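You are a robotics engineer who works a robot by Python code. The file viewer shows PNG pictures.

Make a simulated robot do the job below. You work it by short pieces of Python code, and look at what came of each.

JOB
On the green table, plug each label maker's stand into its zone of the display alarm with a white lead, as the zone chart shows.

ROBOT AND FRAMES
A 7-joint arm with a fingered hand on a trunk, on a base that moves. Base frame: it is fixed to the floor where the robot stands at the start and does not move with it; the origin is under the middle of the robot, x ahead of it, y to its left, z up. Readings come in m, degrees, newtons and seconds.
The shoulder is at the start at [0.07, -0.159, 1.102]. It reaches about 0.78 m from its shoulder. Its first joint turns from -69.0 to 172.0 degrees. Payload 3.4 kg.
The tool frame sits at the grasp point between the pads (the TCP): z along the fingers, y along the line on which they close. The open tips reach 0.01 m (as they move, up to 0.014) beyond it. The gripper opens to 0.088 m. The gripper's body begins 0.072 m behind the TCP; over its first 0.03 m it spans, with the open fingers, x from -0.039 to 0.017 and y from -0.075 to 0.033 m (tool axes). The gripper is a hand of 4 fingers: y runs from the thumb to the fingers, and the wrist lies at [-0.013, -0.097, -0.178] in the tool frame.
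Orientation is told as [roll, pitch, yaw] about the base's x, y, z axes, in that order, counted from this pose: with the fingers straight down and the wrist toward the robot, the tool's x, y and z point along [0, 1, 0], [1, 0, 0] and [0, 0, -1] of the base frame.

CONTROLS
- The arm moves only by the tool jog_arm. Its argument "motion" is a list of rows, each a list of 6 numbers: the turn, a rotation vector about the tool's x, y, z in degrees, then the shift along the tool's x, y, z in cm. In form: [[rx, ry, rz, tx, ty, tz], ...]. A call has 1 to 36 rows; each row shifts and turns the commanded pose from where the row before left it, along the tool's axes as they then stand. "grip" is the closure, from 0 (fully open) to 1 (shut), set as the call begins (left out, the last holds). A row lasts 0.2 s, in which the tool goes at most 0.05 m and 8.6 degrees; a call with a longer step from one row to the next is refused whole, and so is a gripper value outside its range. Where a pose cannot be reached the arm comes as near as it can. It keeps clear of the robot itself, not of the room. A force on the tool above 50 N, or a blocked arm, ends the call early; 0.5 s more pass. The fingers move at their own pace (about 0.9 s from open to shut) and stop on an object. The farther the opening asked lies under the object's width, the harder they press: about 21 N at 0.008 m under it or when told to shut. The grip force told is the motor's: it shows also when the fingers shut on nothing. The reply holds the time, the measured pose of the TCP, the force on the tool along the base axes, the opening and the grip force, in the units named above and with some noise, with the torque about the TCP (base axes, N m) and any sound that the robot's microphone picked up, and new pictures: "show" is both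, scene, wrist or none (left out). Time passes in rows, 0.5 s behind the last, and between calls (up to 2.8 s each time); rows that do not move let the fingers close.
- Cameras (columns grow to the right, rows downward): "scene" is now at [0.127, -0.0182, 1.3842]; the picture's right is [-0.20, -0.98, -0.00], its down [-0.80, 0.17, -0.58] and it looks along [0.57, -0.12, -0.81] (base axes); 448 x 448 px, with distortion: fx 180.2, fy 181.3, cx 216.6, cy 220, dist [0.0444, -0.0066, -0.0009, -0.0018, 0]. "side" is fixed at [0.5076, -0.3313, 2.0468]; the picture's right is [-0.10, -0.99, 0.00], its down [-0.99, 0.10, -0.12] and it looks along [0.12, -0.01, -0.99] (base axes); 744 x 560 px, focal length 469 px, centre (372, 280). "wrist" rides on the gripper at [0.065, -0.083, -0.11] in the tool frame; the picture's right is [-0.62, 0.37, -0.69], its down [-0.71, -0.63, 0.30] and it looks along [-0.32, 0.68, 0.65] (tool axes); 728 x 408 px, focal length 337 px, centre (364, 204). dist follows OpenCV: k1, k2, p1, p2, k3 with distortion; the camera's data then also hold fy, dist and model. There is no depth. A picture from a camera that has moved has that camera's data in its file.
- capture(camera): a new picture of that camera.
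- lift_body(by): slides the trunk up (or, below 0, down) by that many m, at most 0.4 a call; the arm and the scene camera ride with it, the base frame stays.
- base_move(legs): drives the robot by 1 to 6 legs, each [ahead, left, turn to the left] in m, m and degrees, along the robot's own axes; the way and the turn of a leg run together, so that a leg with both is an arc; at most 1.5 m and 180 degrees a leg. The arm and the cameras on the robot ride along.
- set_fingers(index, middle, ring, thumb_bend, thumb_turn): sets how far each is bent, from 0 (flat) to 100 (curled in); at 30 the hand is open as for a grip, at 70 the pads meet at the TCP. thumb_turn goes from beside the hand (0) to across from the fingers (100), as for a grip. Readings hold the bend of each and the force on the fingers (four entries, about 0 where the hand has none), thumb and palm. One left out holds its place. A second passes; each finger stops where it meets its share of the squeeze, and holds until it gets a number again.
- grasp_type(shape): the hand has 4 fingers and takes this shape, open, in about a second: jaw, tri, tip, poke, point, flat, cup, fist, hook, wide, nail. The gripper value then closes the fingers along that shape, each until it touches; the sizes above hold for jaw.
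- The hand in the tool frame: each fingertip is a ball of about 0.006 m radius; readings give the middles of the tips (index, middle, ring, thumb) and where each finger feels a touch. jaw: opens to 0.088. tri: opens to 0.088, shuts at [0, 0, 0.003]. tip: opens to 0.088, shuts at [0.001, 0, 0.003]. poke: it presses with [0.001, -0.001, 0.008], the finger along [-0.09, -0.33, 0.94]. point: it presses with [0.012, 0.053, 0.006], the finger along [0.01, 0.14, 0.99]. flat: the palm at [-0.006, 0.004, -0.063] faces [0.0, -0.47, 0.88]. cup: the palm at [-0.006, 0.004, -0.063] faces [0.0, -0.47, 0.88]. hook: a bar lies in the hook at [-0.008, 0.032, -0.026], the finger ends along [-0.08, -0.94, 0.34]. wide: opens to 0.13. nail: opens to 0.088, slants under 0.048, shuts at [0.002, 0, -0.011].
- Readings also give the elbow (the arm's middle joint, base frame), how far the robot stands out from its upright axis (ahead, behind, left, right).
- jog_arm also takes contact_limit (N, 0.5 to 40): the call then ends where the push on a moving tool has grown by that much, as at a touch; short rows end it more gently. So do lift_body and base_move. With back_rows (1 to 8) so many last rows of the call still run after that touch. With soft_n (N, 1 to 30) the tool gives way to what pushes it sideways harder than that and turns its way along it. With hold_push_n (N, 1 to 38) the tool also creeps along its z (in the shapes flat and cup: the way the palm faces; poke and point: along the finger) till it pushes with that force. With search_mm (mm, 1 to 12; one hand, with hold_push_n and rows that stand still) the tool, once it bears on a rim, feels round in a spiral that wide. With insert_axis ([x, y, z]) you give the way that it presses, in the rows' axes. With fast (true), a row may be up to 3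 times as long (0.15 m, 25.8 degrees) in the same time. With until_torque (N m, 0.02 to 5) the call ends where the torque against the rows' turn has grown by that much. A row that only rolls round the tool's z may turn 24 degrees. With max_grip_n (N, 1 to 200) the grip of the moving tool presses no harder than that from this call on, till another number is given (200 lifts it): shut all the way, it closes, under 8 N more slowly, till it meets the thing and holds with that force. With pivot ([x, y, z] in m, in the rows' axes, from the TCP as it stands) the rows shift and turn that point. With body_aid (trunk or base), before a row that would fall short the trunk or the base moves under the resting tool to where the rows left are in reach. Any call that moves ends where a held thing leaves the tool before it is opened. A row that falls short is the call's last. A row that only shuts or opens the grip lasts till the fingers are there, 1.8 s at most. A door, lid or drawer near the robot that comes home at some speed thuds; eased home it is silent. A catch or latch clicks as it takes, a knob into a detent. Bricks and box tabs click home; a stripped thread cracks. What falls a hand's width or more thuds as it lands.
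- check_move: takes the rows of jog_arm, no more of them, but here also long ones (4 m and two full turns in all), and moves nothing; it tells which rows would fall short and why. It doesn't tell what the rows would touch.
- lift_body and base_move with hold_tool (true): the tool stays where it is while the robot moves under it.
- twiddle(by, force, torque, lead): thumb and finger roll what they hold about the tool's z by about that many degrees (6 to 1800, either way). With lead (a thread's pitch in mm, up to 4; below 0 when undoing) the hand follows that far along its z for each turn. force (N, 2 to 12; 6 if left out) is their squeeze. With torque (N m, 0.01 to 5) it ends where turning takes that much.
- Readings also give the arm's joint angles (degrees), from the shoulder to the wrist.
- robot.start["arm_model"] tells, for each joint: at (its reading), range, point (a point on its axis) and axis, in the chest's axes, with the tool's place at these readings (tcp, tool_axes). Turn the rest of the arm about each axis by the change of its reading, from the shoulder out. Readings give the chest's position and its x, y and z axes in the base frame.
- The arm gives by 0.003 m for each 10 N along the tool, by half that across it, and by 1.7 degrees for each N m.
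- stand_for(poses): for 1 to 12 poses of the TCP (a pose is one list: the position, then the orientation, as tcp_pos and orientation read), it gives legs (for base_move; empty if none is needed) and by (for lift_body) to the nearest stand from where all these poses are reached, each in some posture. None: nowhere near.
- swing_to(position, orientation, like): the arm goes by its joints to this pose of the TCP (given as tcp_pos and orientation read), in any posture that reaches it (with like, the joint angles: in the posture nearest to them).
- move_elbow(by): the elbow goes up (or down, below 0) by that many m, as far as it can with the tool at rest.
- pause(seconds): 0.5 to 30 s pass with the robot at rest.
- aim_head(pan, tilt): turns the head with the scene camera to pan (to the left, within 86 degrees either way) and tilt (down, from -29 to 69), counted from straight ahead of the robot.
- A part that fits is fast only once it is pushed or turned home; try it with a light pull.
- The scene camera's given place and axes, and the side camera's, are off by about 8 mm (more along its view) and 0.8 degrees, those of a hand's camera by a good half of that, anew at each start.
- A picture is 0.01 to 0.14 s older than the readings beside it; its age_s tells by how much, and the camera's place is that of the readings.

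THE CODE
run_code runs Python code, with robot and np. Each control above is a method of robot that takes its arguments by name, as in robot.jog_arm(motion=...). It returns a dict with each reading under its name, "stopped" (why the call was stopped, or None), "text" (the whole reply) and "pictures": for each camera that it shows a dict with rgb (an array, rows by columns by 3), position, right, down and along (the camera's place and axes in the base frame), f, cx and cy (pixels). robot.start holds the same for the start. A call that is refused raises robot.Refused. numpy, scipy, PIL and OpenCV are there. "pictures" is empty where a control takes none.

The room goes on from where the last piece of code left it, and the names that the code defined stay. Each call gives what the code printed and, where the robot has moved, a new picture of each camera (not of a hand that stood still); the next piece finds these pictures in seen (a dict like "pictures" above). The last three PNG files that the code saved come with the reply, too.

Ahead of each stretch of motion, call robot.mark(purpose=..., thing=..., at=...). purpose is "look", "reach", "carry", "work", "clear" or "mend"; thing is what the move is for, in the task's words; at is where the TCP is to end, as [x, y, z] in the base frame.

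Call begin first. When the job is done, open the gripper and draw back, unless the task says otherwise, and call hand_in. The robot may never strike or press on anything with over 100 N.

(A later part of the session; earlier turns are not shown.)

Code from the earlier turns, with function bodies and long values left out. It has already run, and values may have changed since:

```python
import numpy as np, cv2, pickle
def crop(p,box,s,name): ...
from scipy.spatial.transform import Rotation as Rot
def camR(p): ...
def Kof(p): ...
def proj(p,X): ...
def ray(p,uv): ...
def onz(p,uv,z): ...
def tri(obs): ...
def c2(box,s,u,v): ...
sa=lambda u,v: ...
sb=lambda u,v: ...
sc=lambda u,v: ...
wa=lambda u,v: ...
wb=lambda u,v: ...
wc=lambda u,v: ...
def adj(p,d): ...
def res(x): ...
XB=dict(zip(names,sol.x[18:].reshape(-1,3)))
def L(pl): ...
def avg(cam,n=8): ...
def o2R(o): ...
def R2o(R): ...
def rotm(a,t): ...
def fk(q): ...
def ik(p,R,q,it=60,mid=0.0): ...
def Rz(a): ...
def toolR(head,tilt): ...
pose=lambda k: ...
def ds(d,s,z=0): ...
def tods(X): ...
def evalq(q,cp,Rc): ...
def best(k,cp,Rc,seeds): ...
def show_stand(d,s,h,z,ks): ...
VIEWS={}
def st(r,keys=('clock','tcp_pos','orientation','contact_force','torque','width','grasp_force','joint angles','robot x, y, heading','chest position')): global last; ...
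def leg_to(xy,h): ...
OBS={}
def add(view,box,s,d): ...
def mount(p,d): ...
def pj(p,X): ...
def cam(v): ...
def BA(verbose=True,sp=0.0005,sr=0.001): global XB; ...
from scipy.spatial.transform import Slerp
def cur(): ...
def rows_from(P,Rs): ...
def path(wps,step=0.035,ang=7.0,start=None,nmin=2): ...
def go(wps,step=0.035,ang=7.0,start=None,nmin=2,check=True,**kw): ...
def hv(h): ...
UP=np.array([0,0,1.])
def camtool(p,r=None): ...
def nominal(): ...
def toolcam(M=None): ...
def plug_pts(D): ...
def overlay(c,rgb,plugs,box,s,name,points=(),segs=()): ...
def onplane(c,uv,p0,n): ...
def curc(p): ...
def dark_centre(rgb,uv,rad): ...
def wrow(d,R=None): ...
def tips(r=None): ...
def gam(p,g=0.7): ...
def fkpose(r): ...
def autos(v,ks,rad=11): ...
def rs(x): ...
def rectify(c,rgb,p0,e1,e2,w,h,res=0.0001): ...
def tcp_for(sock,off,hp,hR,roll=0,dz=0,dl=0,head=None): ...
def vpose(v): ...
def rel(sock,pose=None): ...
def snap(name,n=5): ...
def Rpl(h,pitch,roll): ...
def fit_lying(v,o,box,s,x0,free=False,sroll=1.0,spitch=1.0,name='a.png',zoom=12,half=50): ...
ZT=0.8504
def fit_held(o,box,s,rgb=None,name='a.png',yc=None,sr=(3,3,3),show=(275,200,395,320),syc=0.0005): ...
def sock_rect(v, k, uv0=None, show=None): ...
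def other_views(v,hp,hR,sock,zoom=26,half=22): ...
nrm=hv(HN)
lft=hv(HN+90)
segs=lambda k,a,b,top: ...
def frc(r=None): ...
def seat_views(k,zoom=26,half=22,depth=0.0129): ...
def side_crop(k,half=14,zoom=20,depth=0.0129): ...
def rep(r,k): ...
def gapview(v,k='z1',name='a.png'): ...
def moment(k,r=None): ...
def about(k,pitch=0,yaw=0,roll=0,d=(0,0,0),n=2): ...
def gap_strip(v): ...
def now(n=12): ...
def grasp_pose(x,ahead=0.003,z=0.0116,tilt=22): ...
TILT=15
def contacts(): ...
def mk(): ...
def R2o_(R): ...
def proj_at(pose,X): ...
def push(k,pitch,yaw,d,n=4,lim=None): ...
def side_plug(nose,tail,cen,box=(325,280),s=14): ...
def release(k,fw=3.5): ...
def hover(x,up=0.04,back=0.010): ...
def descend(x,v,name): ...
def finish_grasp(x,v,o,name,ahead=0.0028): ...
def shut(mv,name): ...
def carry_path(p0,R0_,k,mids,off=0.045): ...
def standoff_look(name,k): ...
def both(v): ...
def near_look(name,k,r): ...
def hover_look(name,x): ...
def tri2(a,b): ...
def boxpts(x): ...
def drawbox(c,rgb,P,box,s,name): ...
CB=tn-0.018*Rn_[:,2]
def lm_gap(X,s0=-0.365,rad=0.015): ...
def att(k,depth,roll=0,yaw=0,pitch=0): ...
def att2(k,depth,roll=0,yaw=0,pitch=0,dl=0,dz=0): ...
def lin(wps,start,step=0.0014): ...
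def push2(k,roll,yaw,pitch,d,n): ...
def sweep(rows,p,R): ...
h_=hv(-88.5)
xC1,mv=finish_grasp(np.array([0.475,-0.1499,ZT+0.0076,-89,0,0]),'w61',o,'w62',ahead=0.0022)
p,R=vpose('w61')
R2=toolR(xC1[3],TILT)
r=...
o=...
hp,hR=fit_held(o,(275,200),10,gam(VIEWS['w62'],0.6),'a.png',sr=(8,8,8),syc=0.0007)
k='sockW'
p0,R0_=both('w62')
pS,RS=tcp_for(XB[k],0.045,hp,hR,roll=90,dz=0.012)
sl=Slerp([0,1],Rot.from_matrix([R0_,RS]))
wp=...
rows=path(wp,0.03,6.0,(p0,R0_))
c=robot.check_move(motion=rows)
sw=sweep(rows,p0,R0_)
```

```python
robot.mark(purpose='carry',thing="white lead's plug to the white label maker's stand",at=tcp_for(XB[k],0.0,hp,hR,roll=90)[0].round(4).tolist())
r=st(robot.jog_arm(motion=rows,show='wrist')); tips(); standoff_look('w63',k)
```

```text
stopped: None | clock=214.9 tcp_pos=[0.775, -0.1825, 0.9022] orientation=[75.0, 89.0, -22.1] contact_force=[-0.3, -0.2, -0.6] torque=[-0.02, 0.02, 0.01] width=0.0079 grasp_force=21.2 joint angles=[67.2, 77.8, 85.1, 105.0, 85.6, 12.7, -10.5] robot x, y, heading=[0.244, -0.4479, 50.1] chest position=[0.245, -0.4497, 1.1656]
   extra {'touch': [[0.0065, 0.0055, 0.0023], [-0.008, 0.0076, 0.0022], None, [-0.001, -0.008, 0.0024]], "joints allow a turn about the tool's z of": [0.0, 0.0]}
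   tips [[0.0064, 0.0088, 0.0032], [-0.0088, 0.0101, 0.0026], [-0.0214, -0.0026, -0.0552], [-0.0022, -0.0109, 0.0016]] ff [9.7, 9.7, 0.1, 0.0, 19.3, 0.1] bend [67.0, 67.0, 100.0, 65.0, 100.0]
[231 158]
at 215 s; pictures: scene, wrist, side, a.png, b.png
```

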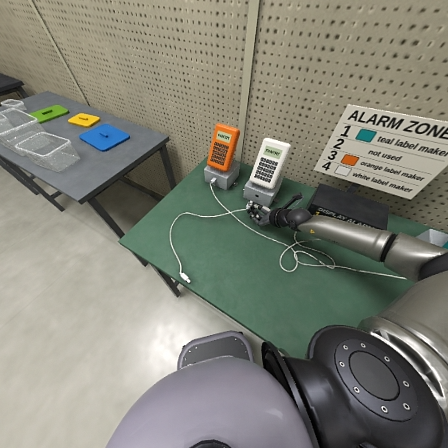

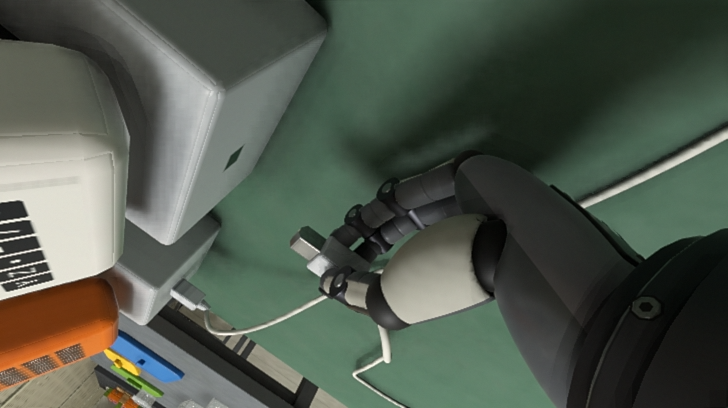

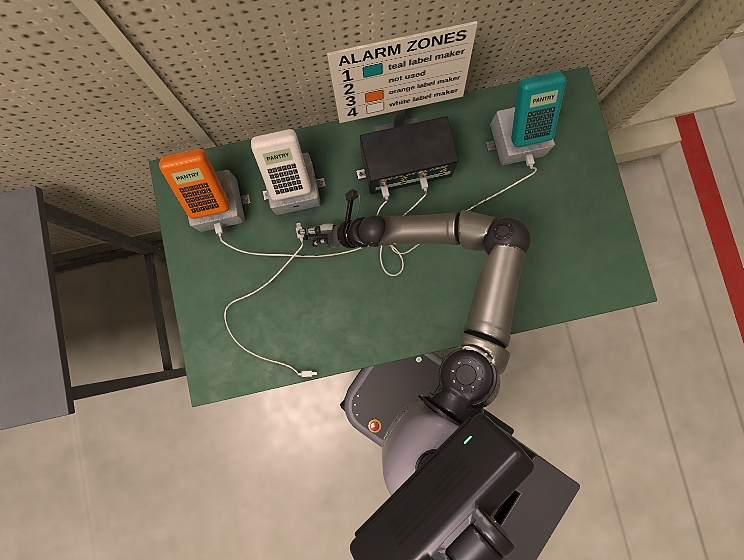

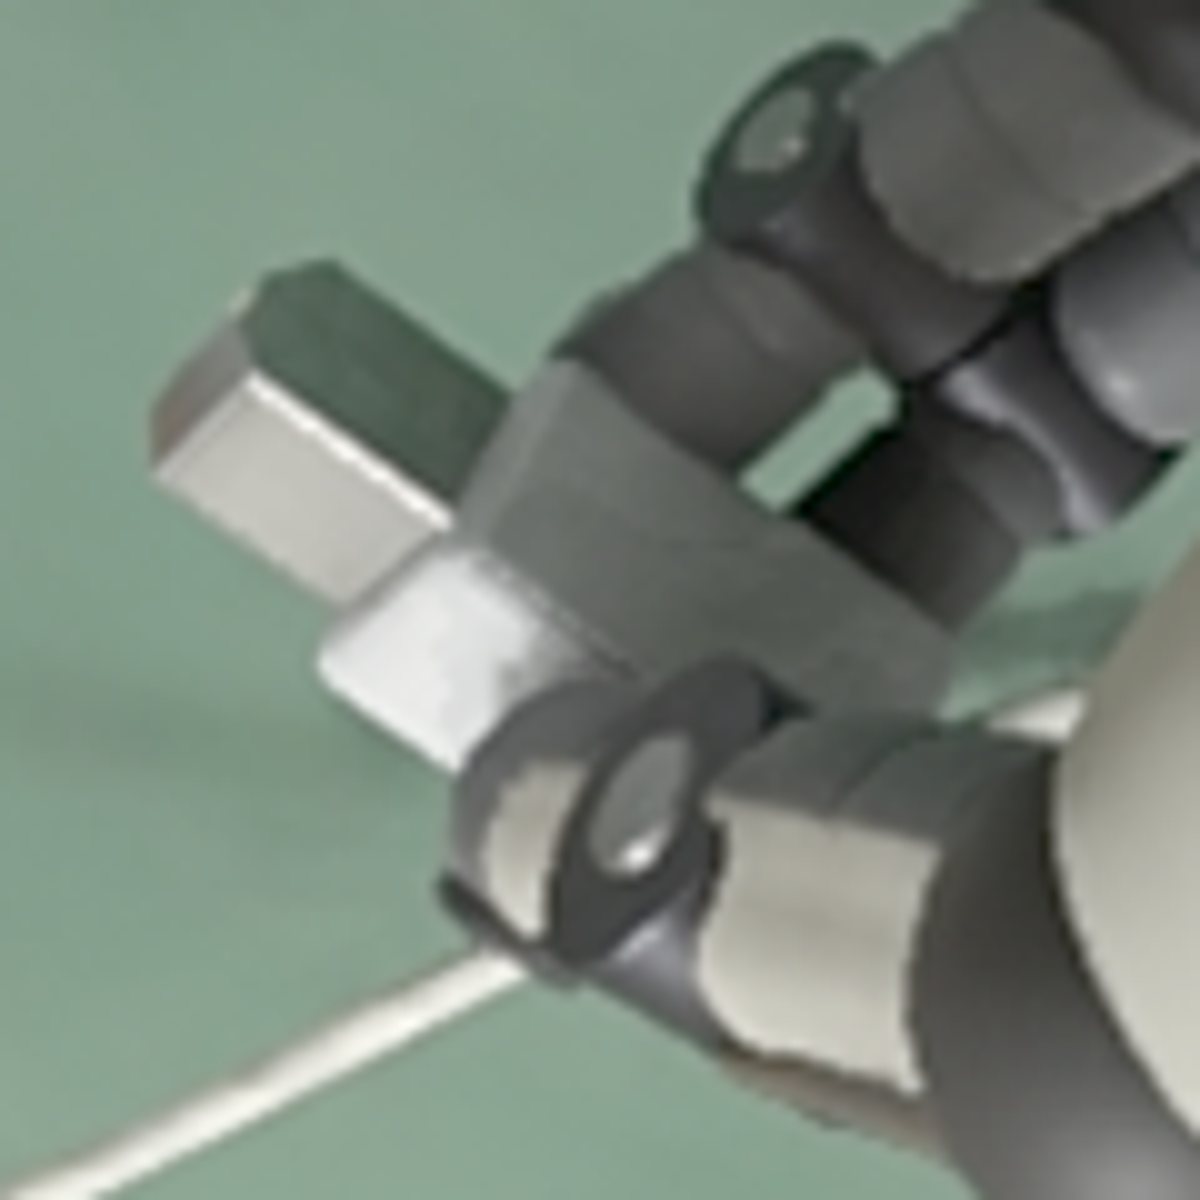

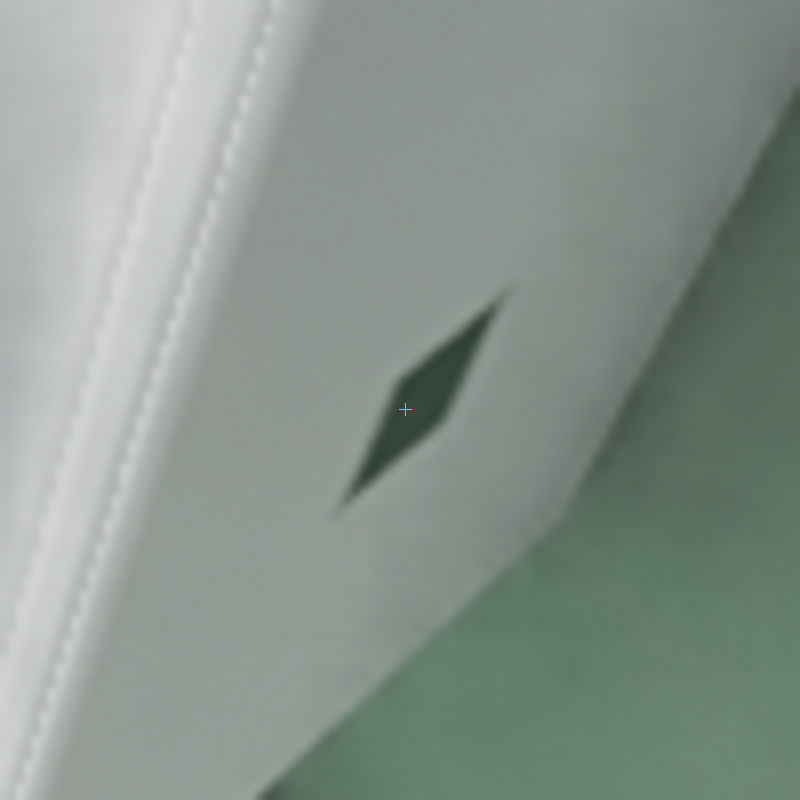

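```python
o={'Nrt':(333,256),'Nlt':(252,382),'Nlu':(152,472),'nlt':(453,525),'frt':(560,342),'flt':(445,555),'flu':(303,665),'brt':(975,640)}
OBS[k]['w63']=sock_rect('w63',k); BA(verbose=[k],sp=0.001,sr=0.001)
hp,hR=fit_held(o,(275,200),10,gam(VIEWS['w63'],0.6),'a.png',sr=(8,8,8),syc=0.0007); contacts()
print(rel(XB[k],vpose('w63')),rel(XB[k]))
wp=[att2(k,-19,-1,dz=1.5),att2(k,-5,-1)]
c=robot.check_move(motion=path(wp+[att2(k,26,-1,0,3)],0.008,3,both('w63'))); print(c['text'])
if 'short' not in c['text']:
    r=go(wp,step=0.012,ang=2.5,start=both('w63'),show='wrist'); near_look('w64',k,r)
```

```text
w63 sockW size 13.2 9.4 shift px [ 2.1 -1. ]
rms 0.5203920412878688 
mount {'s': array([ 0.0014, -0.0011,  0.0059, -0.0021, -0.003 , -0.0011]), 'c': array([ 0.0032,  0.0012,  0.0083,  0.0037, -0.0053,  0.0025]), 'w': array([ 0.0026, -0.0007, -0.0109, -0.0059,  0.0032, -0.0065])} 
sd w [0.0005 0.0005 0.0007 0.0015 0.0011 0.0014]
sockW [ 0.8463 -0.1715  0.8954] [0.6 0.5 0.5] {'s0': 0.2, 'c0': 0.1, 'w0': 0.1, 'w1': 0.1, 'c1': 0.2, 'w2': 0.1, 'w3': 0.0, 'w4': 0.1, 'w5': 0.0, 'w16': 0.2, 'w45': 0.0, 'w63': 0.0}
Atl [ 0.8721 -0.3627  0.9587] [1.4 1.1 0.9] {'s0': 1.8, 'c0': 1.7, 'w0': 0.3, 'w1': 0.7, 'c1': 0.6, 'w3': 0.6}
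held: centre [ 0.2 -1.   4.7] nose [25.3 -2.4 10.3] roll,pitch(down+),yaw [-0.3 -2.5  3.2] res [-0.6  0.6  0.7 -0.3  0.3  0.1  0.  -0.7  0.4 -0.5 -0.6  1.  -0.1 -0.3 -0.2  0.1 -0.5 -0.  -0.3  0.4]
   i [ 5.2 -6.8  3.7]
   m [-9.1 -8.1  0.7]
   t [-1.3  7.1  2. ]
[-45.    0.7  11.5] [-45.1   1.6   9.6]
every row is in reach
fingertips at the last pose, as now bent (base frame): [[0.852, -0.174, 0.886], [0.837, -0.173, 0.887], [0.82, -0.229, 0.903], [0.846, -0.174, 0.907]]
stopped: None | clock=216.4 tcp_pos=[0.8136, -0.1794, 0.8953] orientation=[-59.8, 86.6, -155.4] contact_force=[0.1, 0.5, 0.3] torque=[-0.01, -0.02, 0.01] width=0.0079 grasp_force=21.0 joint angles=[60.1, 73.5, 95.9, 91.9, 118.2, 21.8, -43.0] robot x, y, heading=[0.244, -0.4479, 50.1] chest position=[0.2446, -0.4498, 1.165]
   extra {'touch': [[0.0075, 0.0061, 0.0028], [-0.0078, 0.0073, 0.0038], None, [-0.001, -0.0082, 0.003]], "joints allow a turn about the tool's z of": [100.0, -10.0]}
   rows 6 err mm [-1.4  0.5  0.8] deg [-0.22  0.   -0.07]
   tips [[0.0064, 0.0088, 0.0032], [-0.0088, 0.0101, 0.0026], [-0.0214, -0.0026, -0.0552], [-0.0022, -0.0109, 0.0016]] ff [9.7, 9.5, 0.0, 0.1, 19.3, 0.0] bend [67.0, 67.0, 100.0, 65.0, 100.0]
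[-6.4  0.7  0.7] [-5.2  1.4 -0.3] F [0.2 0.5 0.3]
[-5.2  1.4 -0.3]
at 216 s; pictures: scene, wrist, side, a.png, b.png, c.png
```

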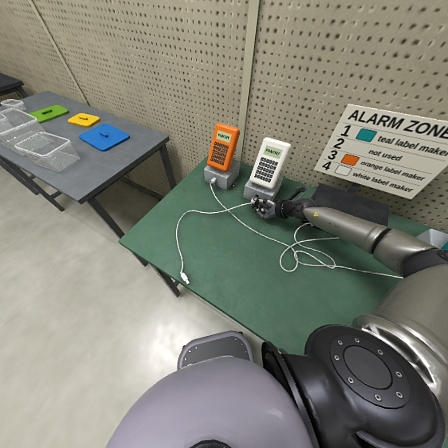

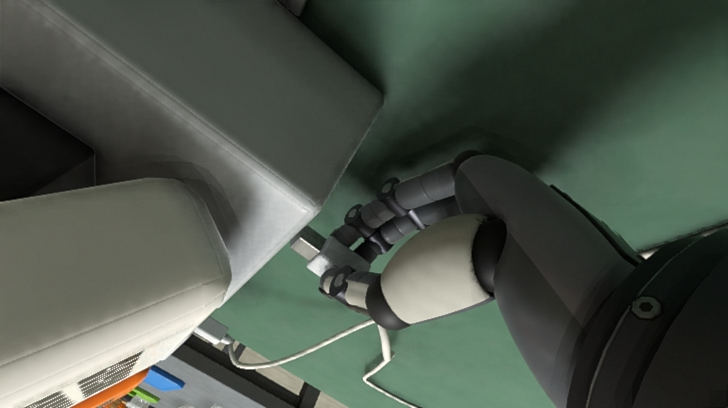

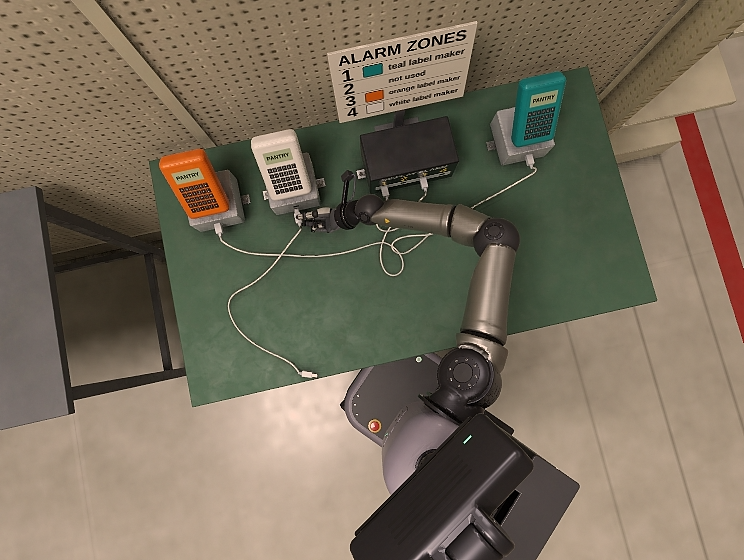

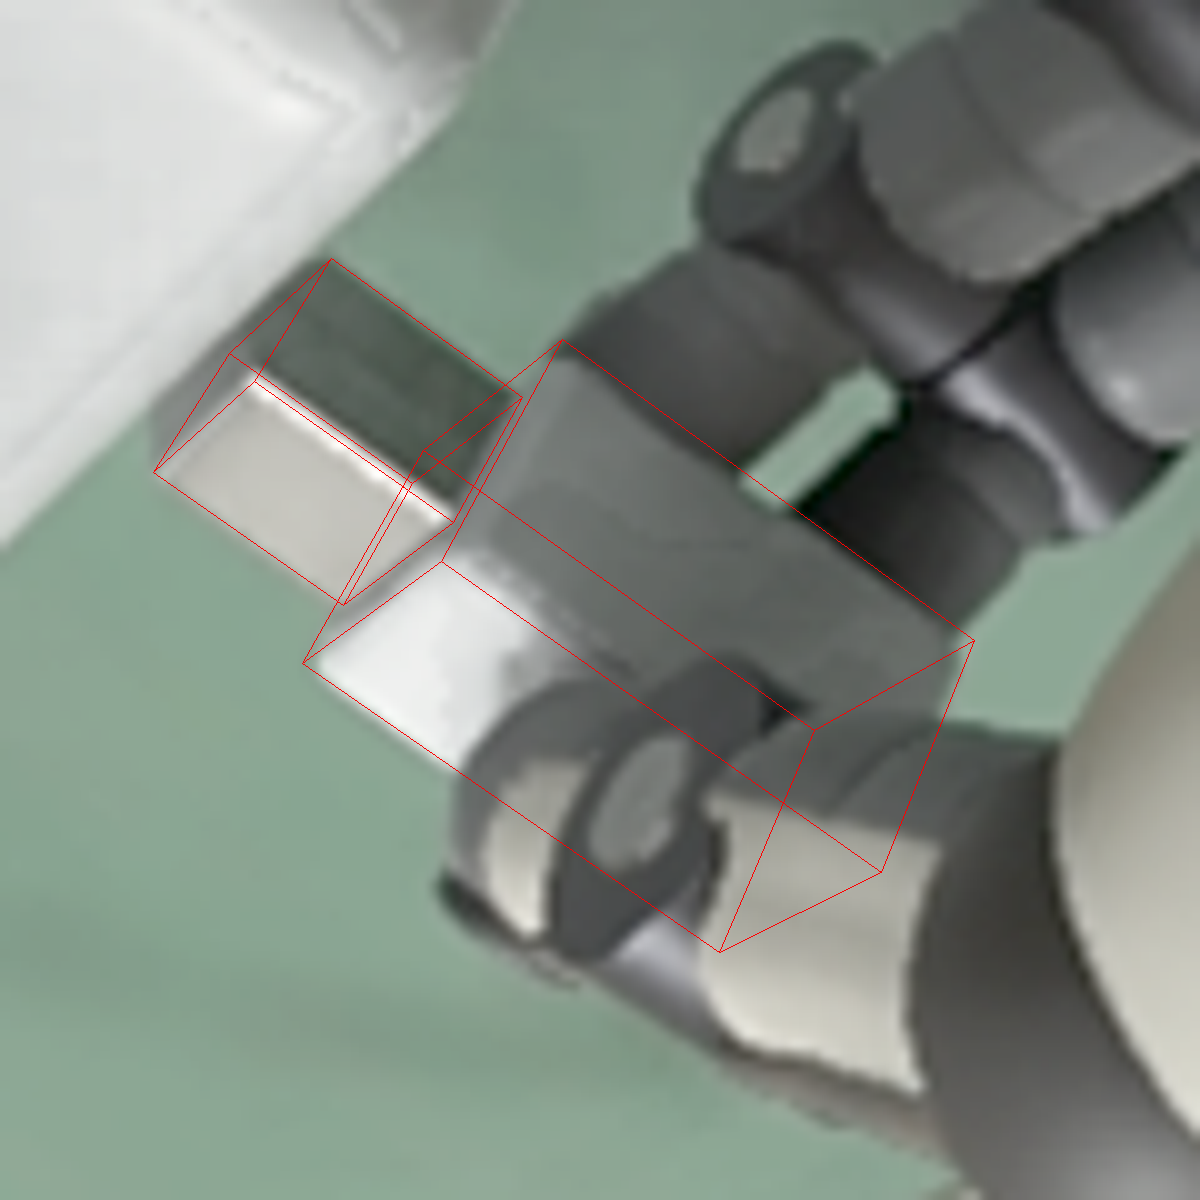

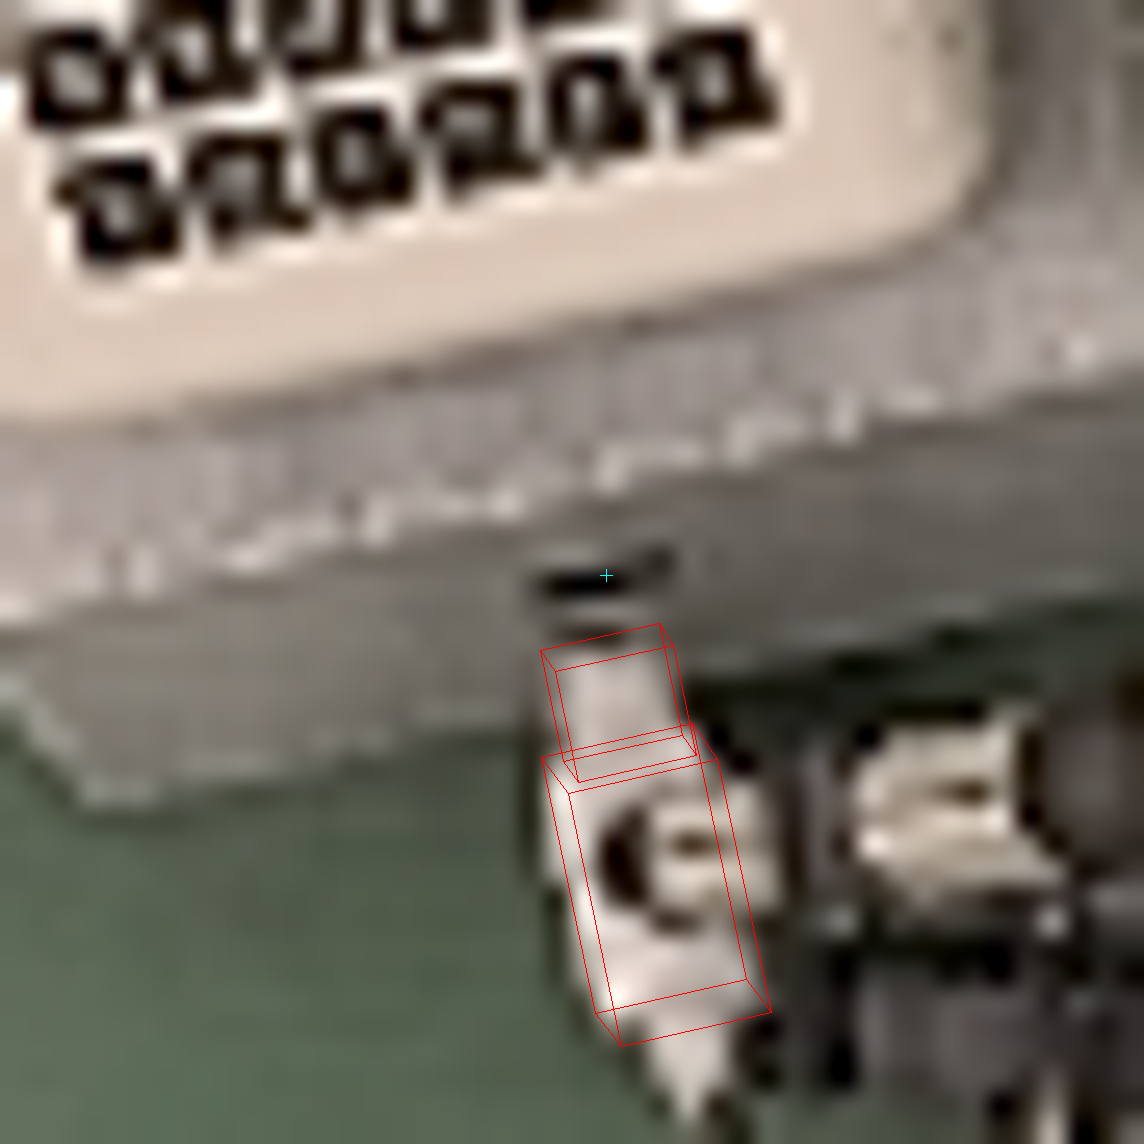

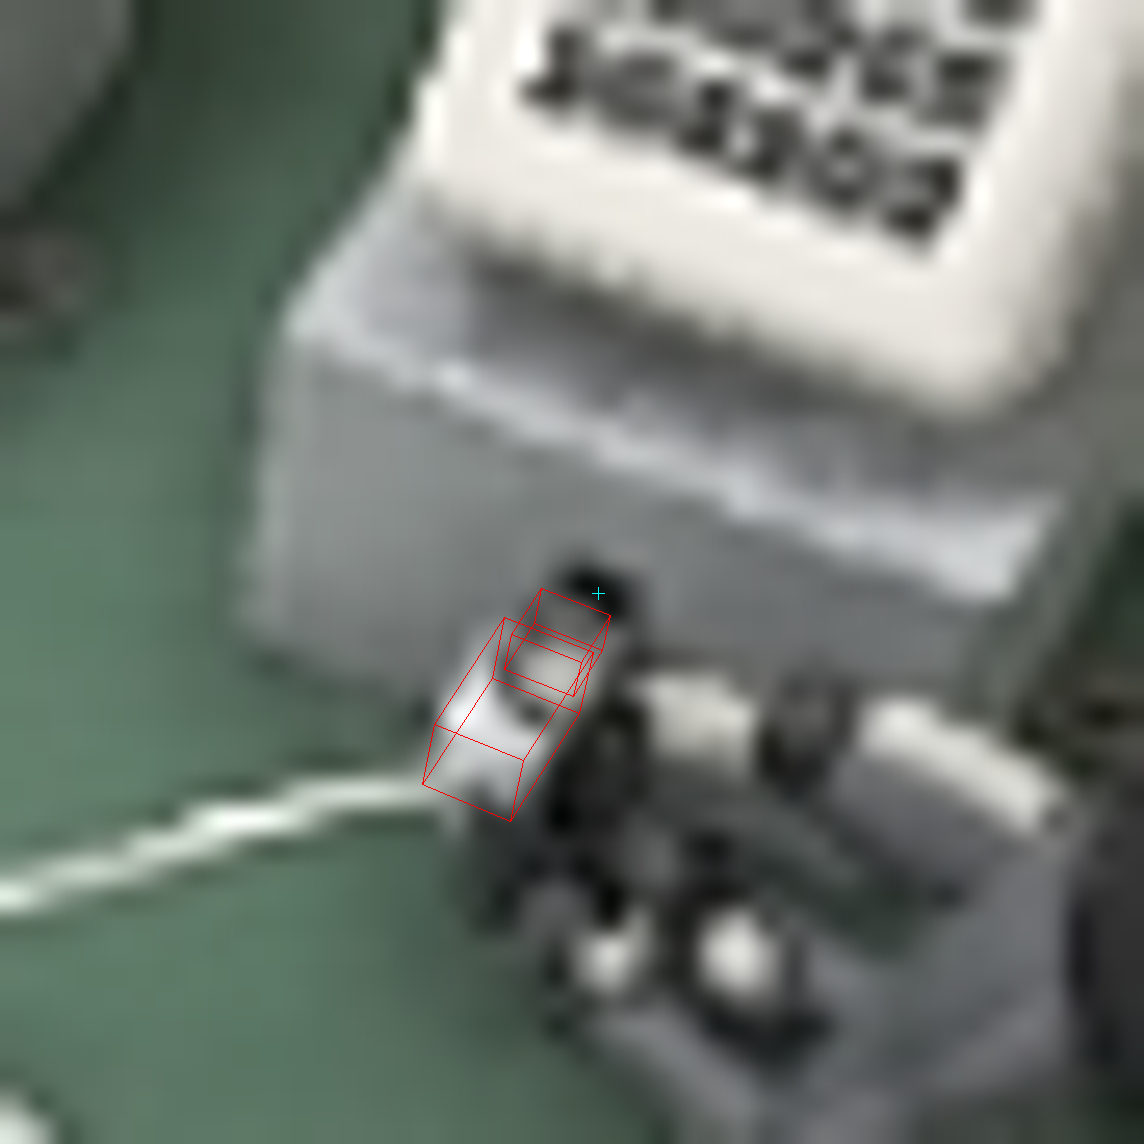

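```python
robot.mark(purpose='work',thing="press the white lead's plug into the white label maker's stand",at=tcp_for(XB[k],-0.0129,hp,hR,roll=90)[0].round(4).tolist())
rows=[wrow(1e-3*(2*nrm-0.9*lft-0.1*UP))]+[wrow(0.0014*nrm)]*10
r=st(robot.jog_arm(motion=rows,contact_limit=7.0,show='wrist')); print(moment(k)); near_look('w65',k,r)
```

```text
stopped: None | clock=219.0 tcp_pos=[0.8271, -0.1795, 0.8949] orientation=[-58.3, 86.5, -153.5] contact_force=[-6.3, -0.8, -1.0] torque=[-0.05, 0.0, 0.06] width=0.0079 grasp_force=20.8 joint angles=[59.4, 72.1, 97.8, 87.8, 122.1, 24.5, -47.6] robot x, y, heading=[0.244, -0.4479, 50.1] chest position=[0.2431, -0.4485, 1.1631]
   extra {'touch': [[0.0067, 0.0057, 0.0028], [-0.0084, 0.007, 0.0033], None, [-0.0003, -0.0079, 0.0018]], "joints allow a turn about the tool's z of": [80.0, -10.0]}
[-0.044 -0.015  0.025]
   tips [[0.0064, 0.0088, 0.0032], [-0.0088, 0.0101, 0.0026], [-0.0214, -0.0026, -0.0552], [-0.0022, -0.0109, 0.0016]] ff [9.8, 10.5, 0.0, 0.0, 19.2, 0.1] bend [67.0, 67.0, 100.0, 65.0, 100.0]
[ 7.  -0.9  0.3] [ 8.5 -0.8  0.7] F [-6.4 -0.  -1. ]
[ 8.4 -0.8  0.7]
at 219 s; pictures: scene, wrist, side, a.png, b.png, c.png
```

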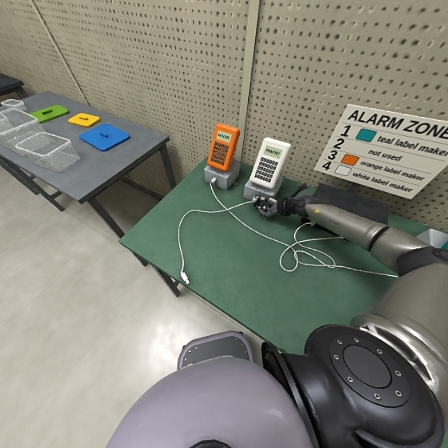

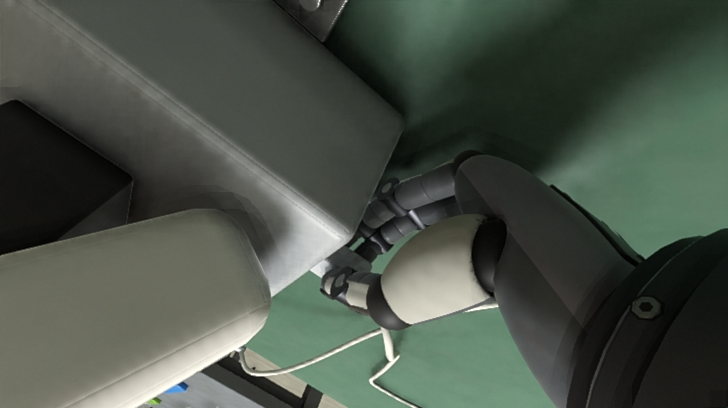

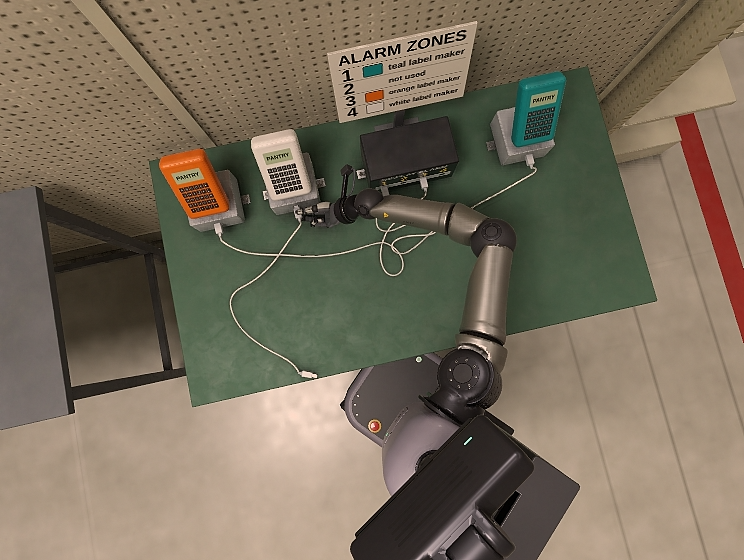

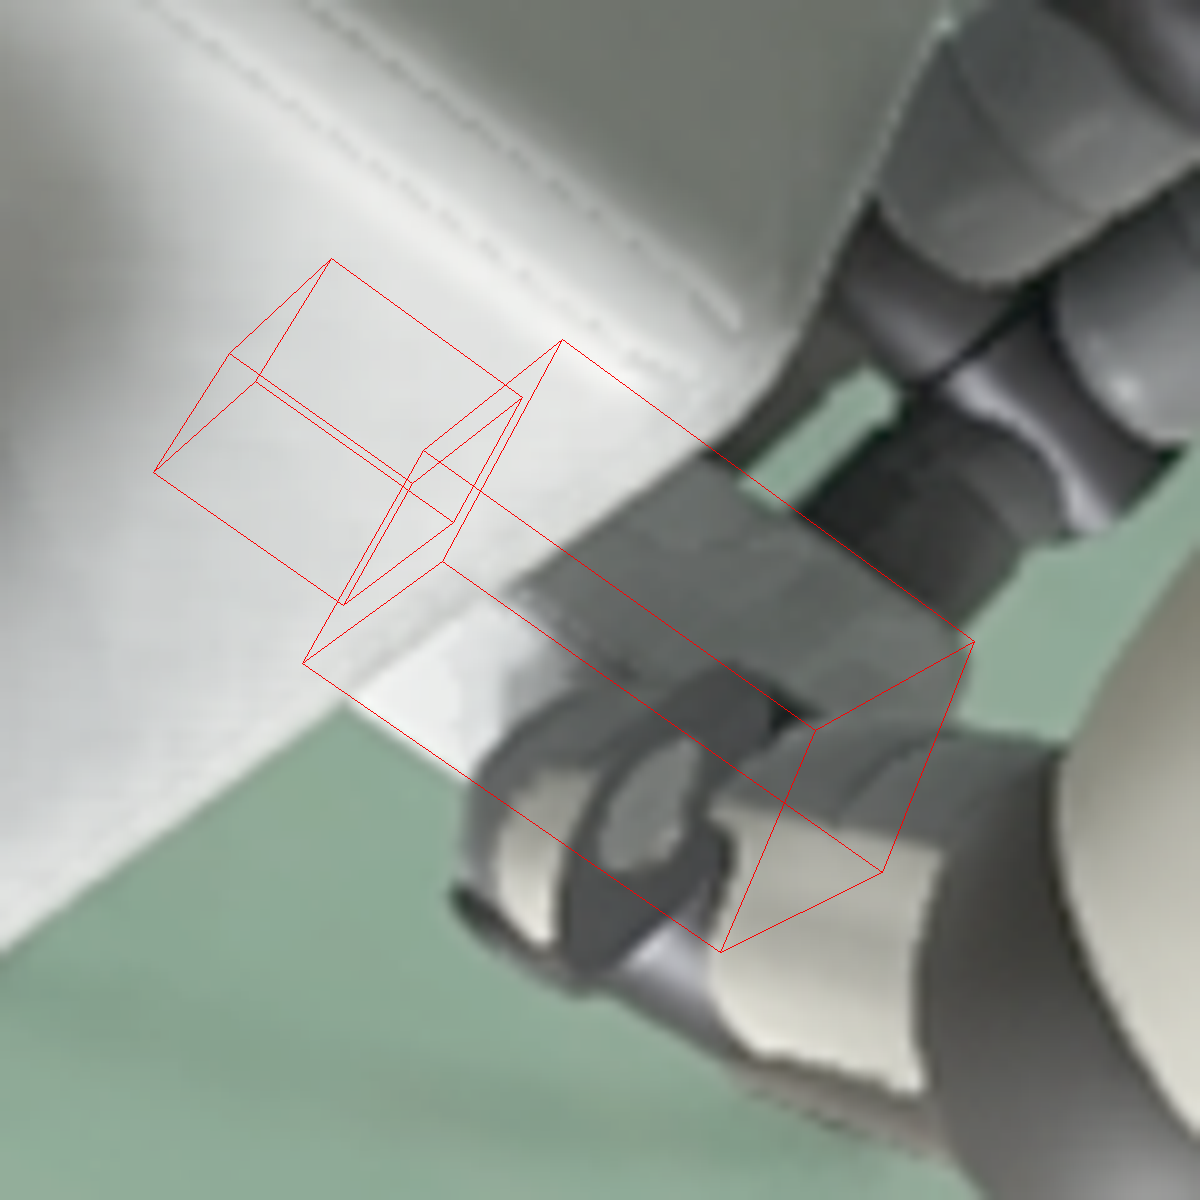

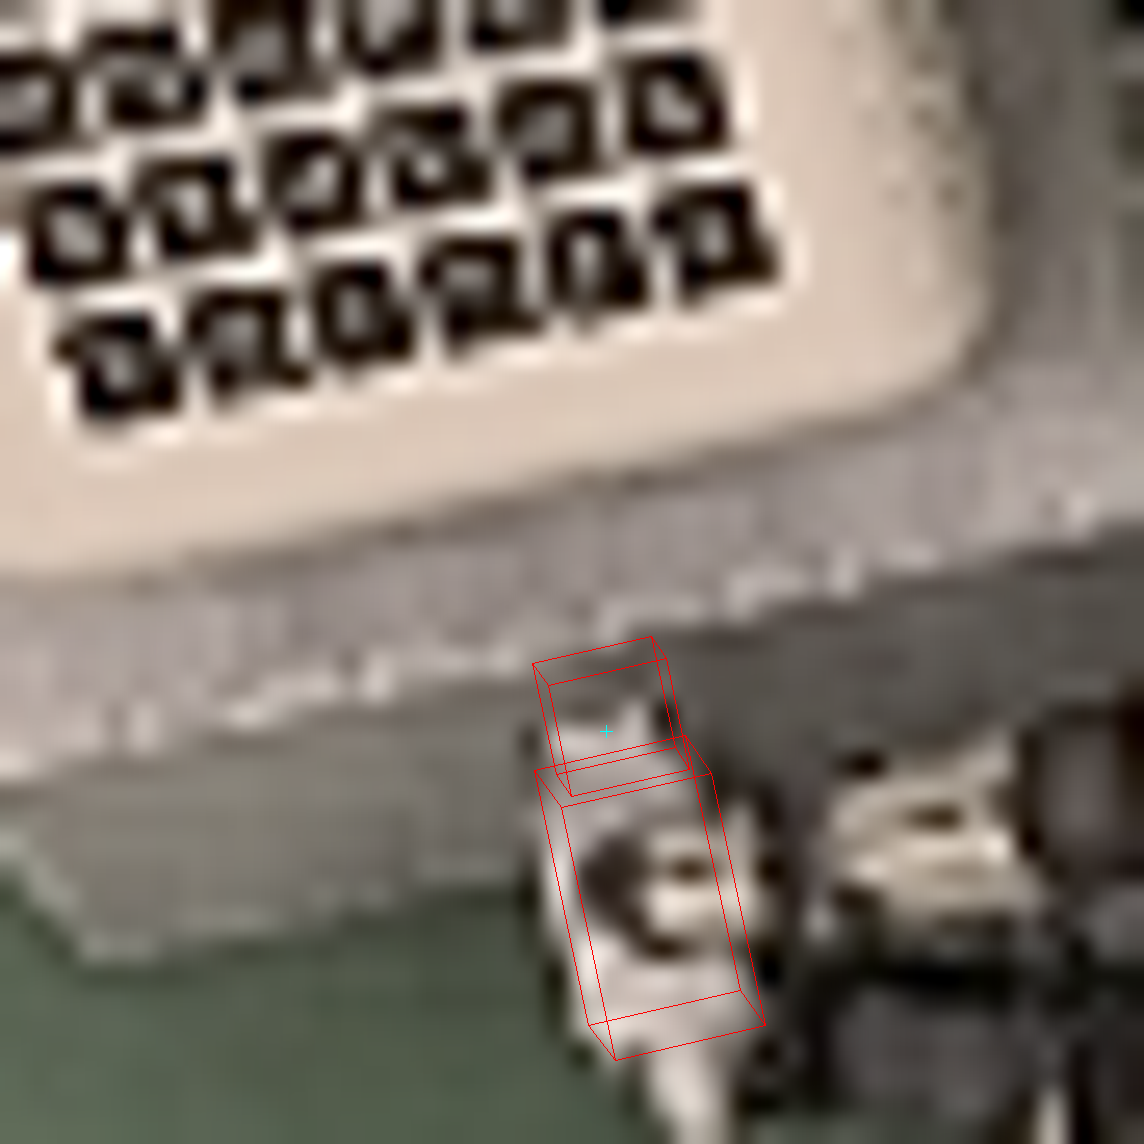

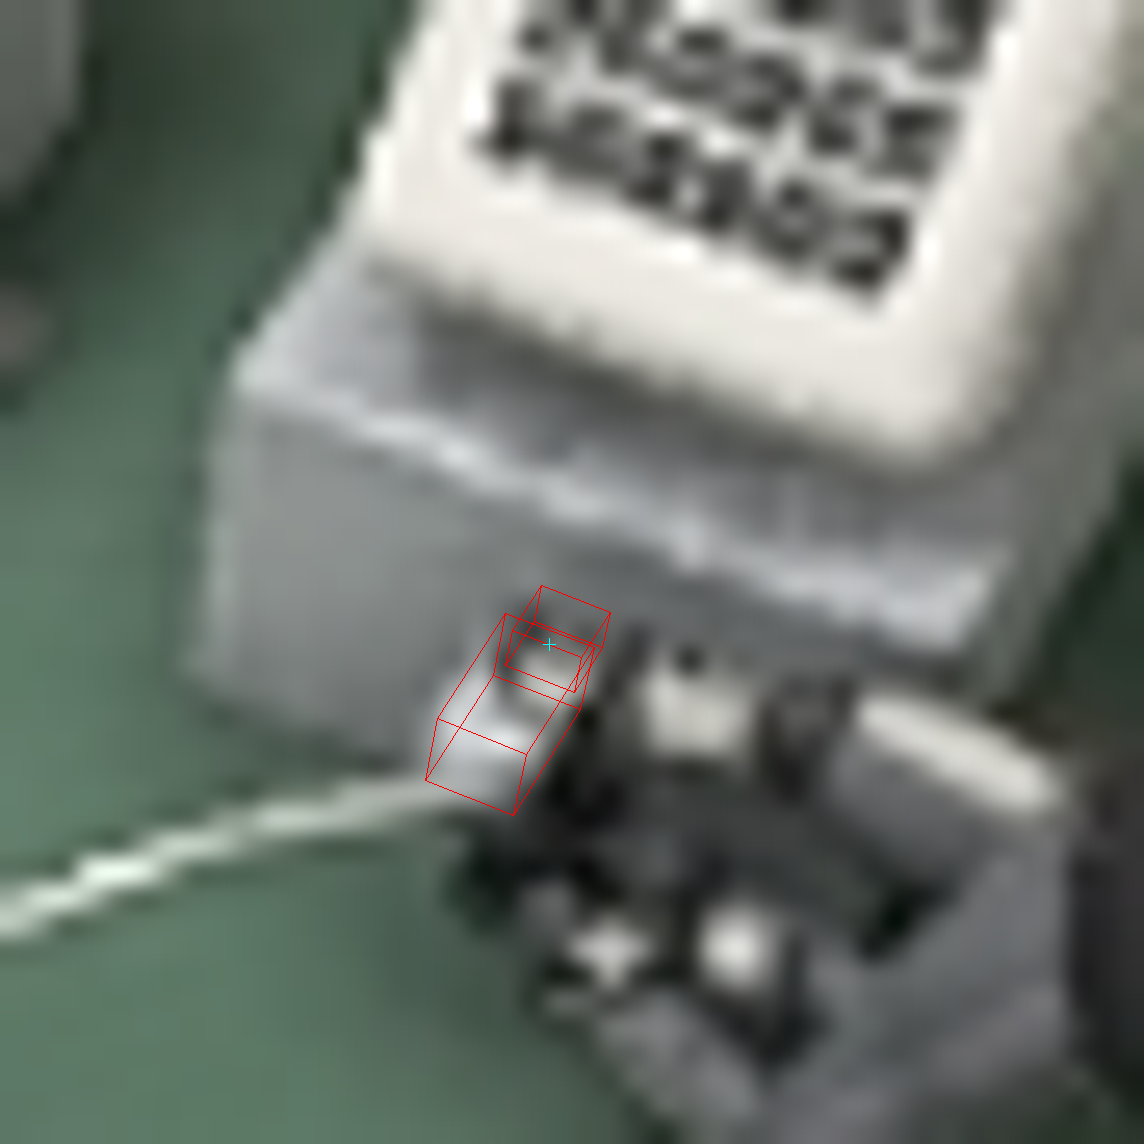

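```python
import inspect
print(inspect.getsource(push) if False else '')
print(k, cur())
robot.mark(purpose='work',thing="white lead's plug into the white label maker's stand",at=[float(v) for v in (cur()[0]+0.010*nrm)])
r=push(k,3.0,0,(12,0,0.5),n=8)
print(r['text'])
```

```text
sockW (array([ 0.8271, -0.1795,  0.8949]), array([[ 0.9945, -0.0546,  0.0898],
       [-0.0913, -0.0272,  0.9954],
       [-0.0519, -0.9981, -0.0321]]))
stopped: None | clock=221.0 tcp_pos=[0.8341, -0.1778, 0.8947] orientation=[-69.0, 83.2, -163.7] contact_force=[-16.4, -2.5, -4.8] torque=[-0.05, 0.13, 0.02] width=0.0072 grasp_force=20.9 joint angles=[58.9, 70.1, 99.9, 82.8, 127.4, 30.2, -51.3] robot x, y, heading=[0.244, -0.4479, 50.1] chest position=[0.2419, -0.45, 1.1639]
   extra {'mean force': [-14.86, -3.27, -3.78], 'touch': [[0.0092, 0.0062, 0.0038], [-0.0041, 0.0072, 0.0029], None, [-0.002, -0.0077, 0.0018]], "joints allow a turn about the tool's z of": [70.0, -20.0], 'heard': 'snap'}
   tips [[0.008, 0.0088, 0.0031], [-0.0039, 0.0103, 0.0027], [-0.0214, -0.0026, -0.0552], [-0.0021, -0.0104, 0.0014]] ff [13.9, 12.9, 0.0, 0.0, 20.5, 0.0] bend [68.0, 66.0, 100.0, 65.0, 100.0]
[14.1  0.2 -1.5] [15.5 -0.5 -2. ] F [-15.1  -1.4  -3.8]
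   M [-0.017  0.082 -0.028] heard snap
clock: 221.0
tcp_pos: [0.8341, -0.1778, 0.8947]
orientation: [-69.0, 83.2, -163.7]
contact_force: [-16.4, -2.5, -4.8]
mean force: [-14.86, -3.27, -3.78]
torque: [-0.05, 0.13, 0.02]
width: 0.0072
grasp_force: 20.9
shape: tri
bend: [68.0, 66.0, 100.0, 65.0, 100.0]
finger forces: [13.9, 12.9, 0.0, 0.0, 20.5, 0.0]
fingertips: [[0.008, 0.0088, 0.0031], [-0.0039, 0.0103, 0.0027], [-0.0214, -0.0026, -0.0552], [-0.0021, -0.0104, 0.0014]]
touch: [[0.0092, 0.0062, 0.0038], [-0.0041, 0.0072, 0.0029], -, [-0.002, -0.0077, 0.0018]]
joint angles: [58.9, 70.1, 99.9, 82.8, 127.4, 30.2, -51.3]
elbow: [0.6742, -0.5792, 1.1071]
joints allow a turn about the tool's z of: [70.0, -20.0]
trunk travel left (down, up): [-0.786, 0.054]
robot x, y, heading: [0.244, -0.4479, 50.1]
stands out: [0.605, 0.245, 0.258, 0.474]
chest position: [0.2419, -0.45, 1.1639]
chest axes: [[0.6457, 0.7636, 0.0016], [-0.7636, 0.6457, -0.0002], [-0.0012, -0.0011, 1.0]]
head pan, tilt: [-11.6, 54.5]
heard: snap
at 221 s; pictures: scene, wrist, side
```

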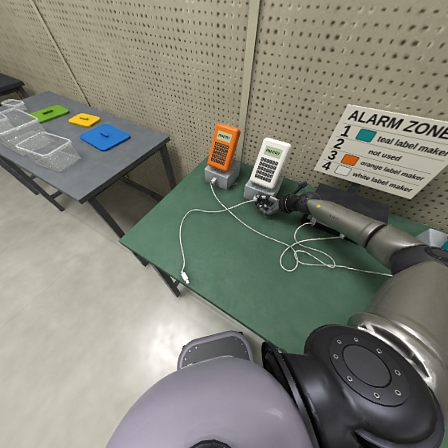

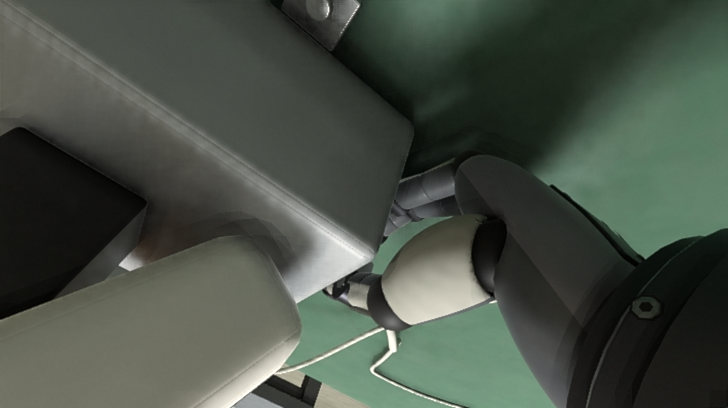

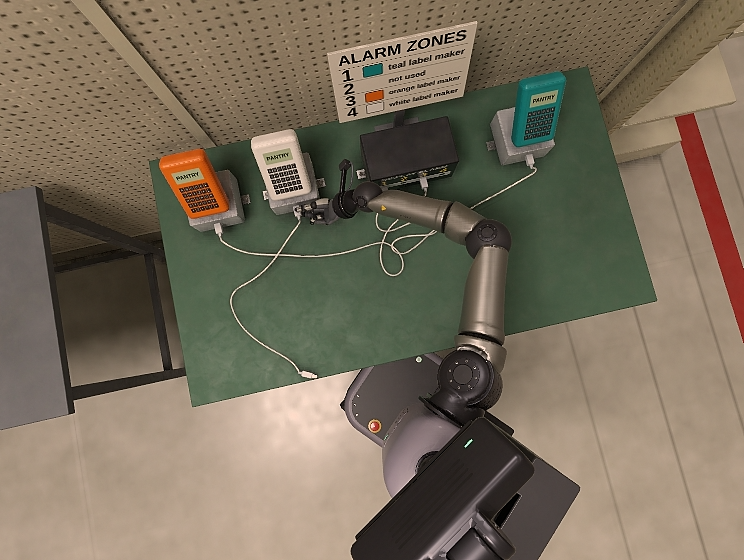

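```python
r=push(k,-3.5,0,(-16,0,-0.9),n=7)
```

```text
stopped: None | clock=223.3 tcp_pos=[0.8303, -0.1786, 0.8953] orientation=[-55.6, 87.4, -151.1] contact_force=[4.8, 1.1, 0.1] torque=[-0.02, -0.09, -0.01] width=0.008 grasp_force=20.9 joint angles=[59.8, 72.3, 97.3, 88.4, 121.4, 23.5, -47.5] robot x, y, heading=[0.2441, -0.4479, 50.1] chest position=[0.2463, -0.4493, 1.163]
   extra {'mean force': [5.06, 1.06, 0.54], 'touch': [[0.0057, 0.0057, 0.0029], [-0.0084, 0.0064, 0.0026], None, [0.0035, -0.0077, 0.0021]], "joints allow a turn about the tool's z of": [90.0, -10.0]}
   tips [[0.0058, 0.0091, 0.0029], [-0.009, 0.0089, 0.0028], [-0.0214, -0.0026, -0.0552], [0.0029, -0.0113, 0.0028]] ff [9.4, 8.6, 0.1, 0.0, 18.6, 0.0] bend [67.0, 68.0, 100.0, 64.0, 100.0]
[10.3 -0.5  1.1] [8.4 0.2 1.8] F [5.2 0.4 0.5]
   M [-0.033 -0.076  0.007] heard None
at 223 s; pictures: scene, wrist, side
```

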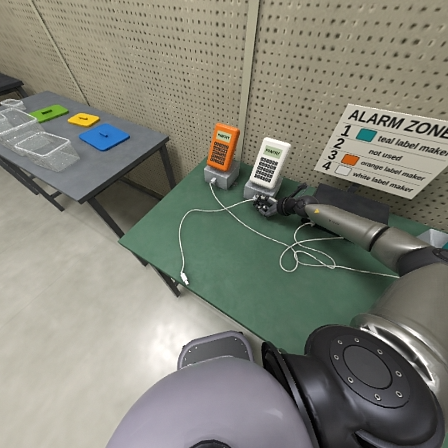

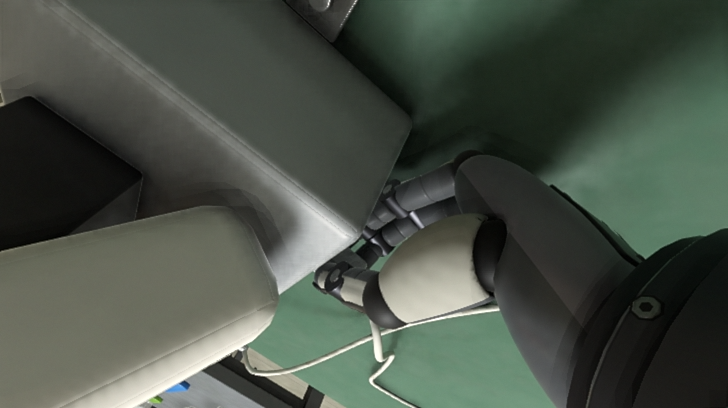

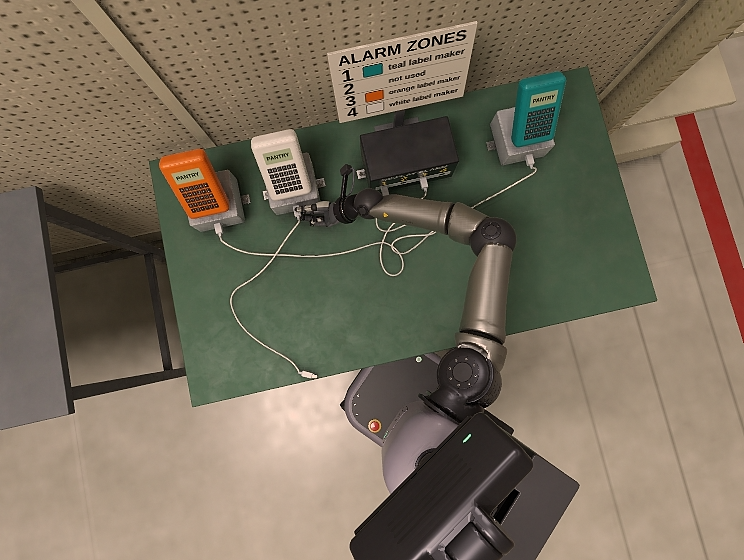

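```python
release(k,fw=2.5)
seat_views(k)
print(cur())
```

```text
stopped: None | clock=224.9 tcp_pos=[0.8214, -0.2065, 0.9029] orientation=[-57.9, 87.1, -153.0] contact_force=[0.0, 0.3, 0.1] torque=[0.03, -0.02, 0.02] width=0.0204 grasp_force=0.0 joint angles=[58.1, 78.1, 98.2, 93.3, 124.9, 23.7, -50.7] robot x, y, heading=[0.244, -0.4479, 50.1] chest position=[0.2441, -0.4496, 1.1631]
   extra {"joints allow a turn about the tool's z of": [110.0, -10.0]}
   tips [[0.0072, 0.0159, 0.0037], [-0.008, 0.0166, 0.0032], [-0.021, -0.0056, -0.0474], [0.0001, -0.0172, 0.0021]] ff [0.0, 0.0, 0.0, 0.0, 0.1, 0.0] bend [61.0, 61.0, 95.0, 60.0, 100.0]
(array([ 0.8214, -0.2065,  0.9029]), array([[ 0.9951, -0.0451,  0.0883],
       [-0.0894, -0.023 ,  0.9957],
       [-0.0429, -0.9987, -0.0269]]))
at 225 s; pictures: scene, wrist, side, b.png, c.png
```

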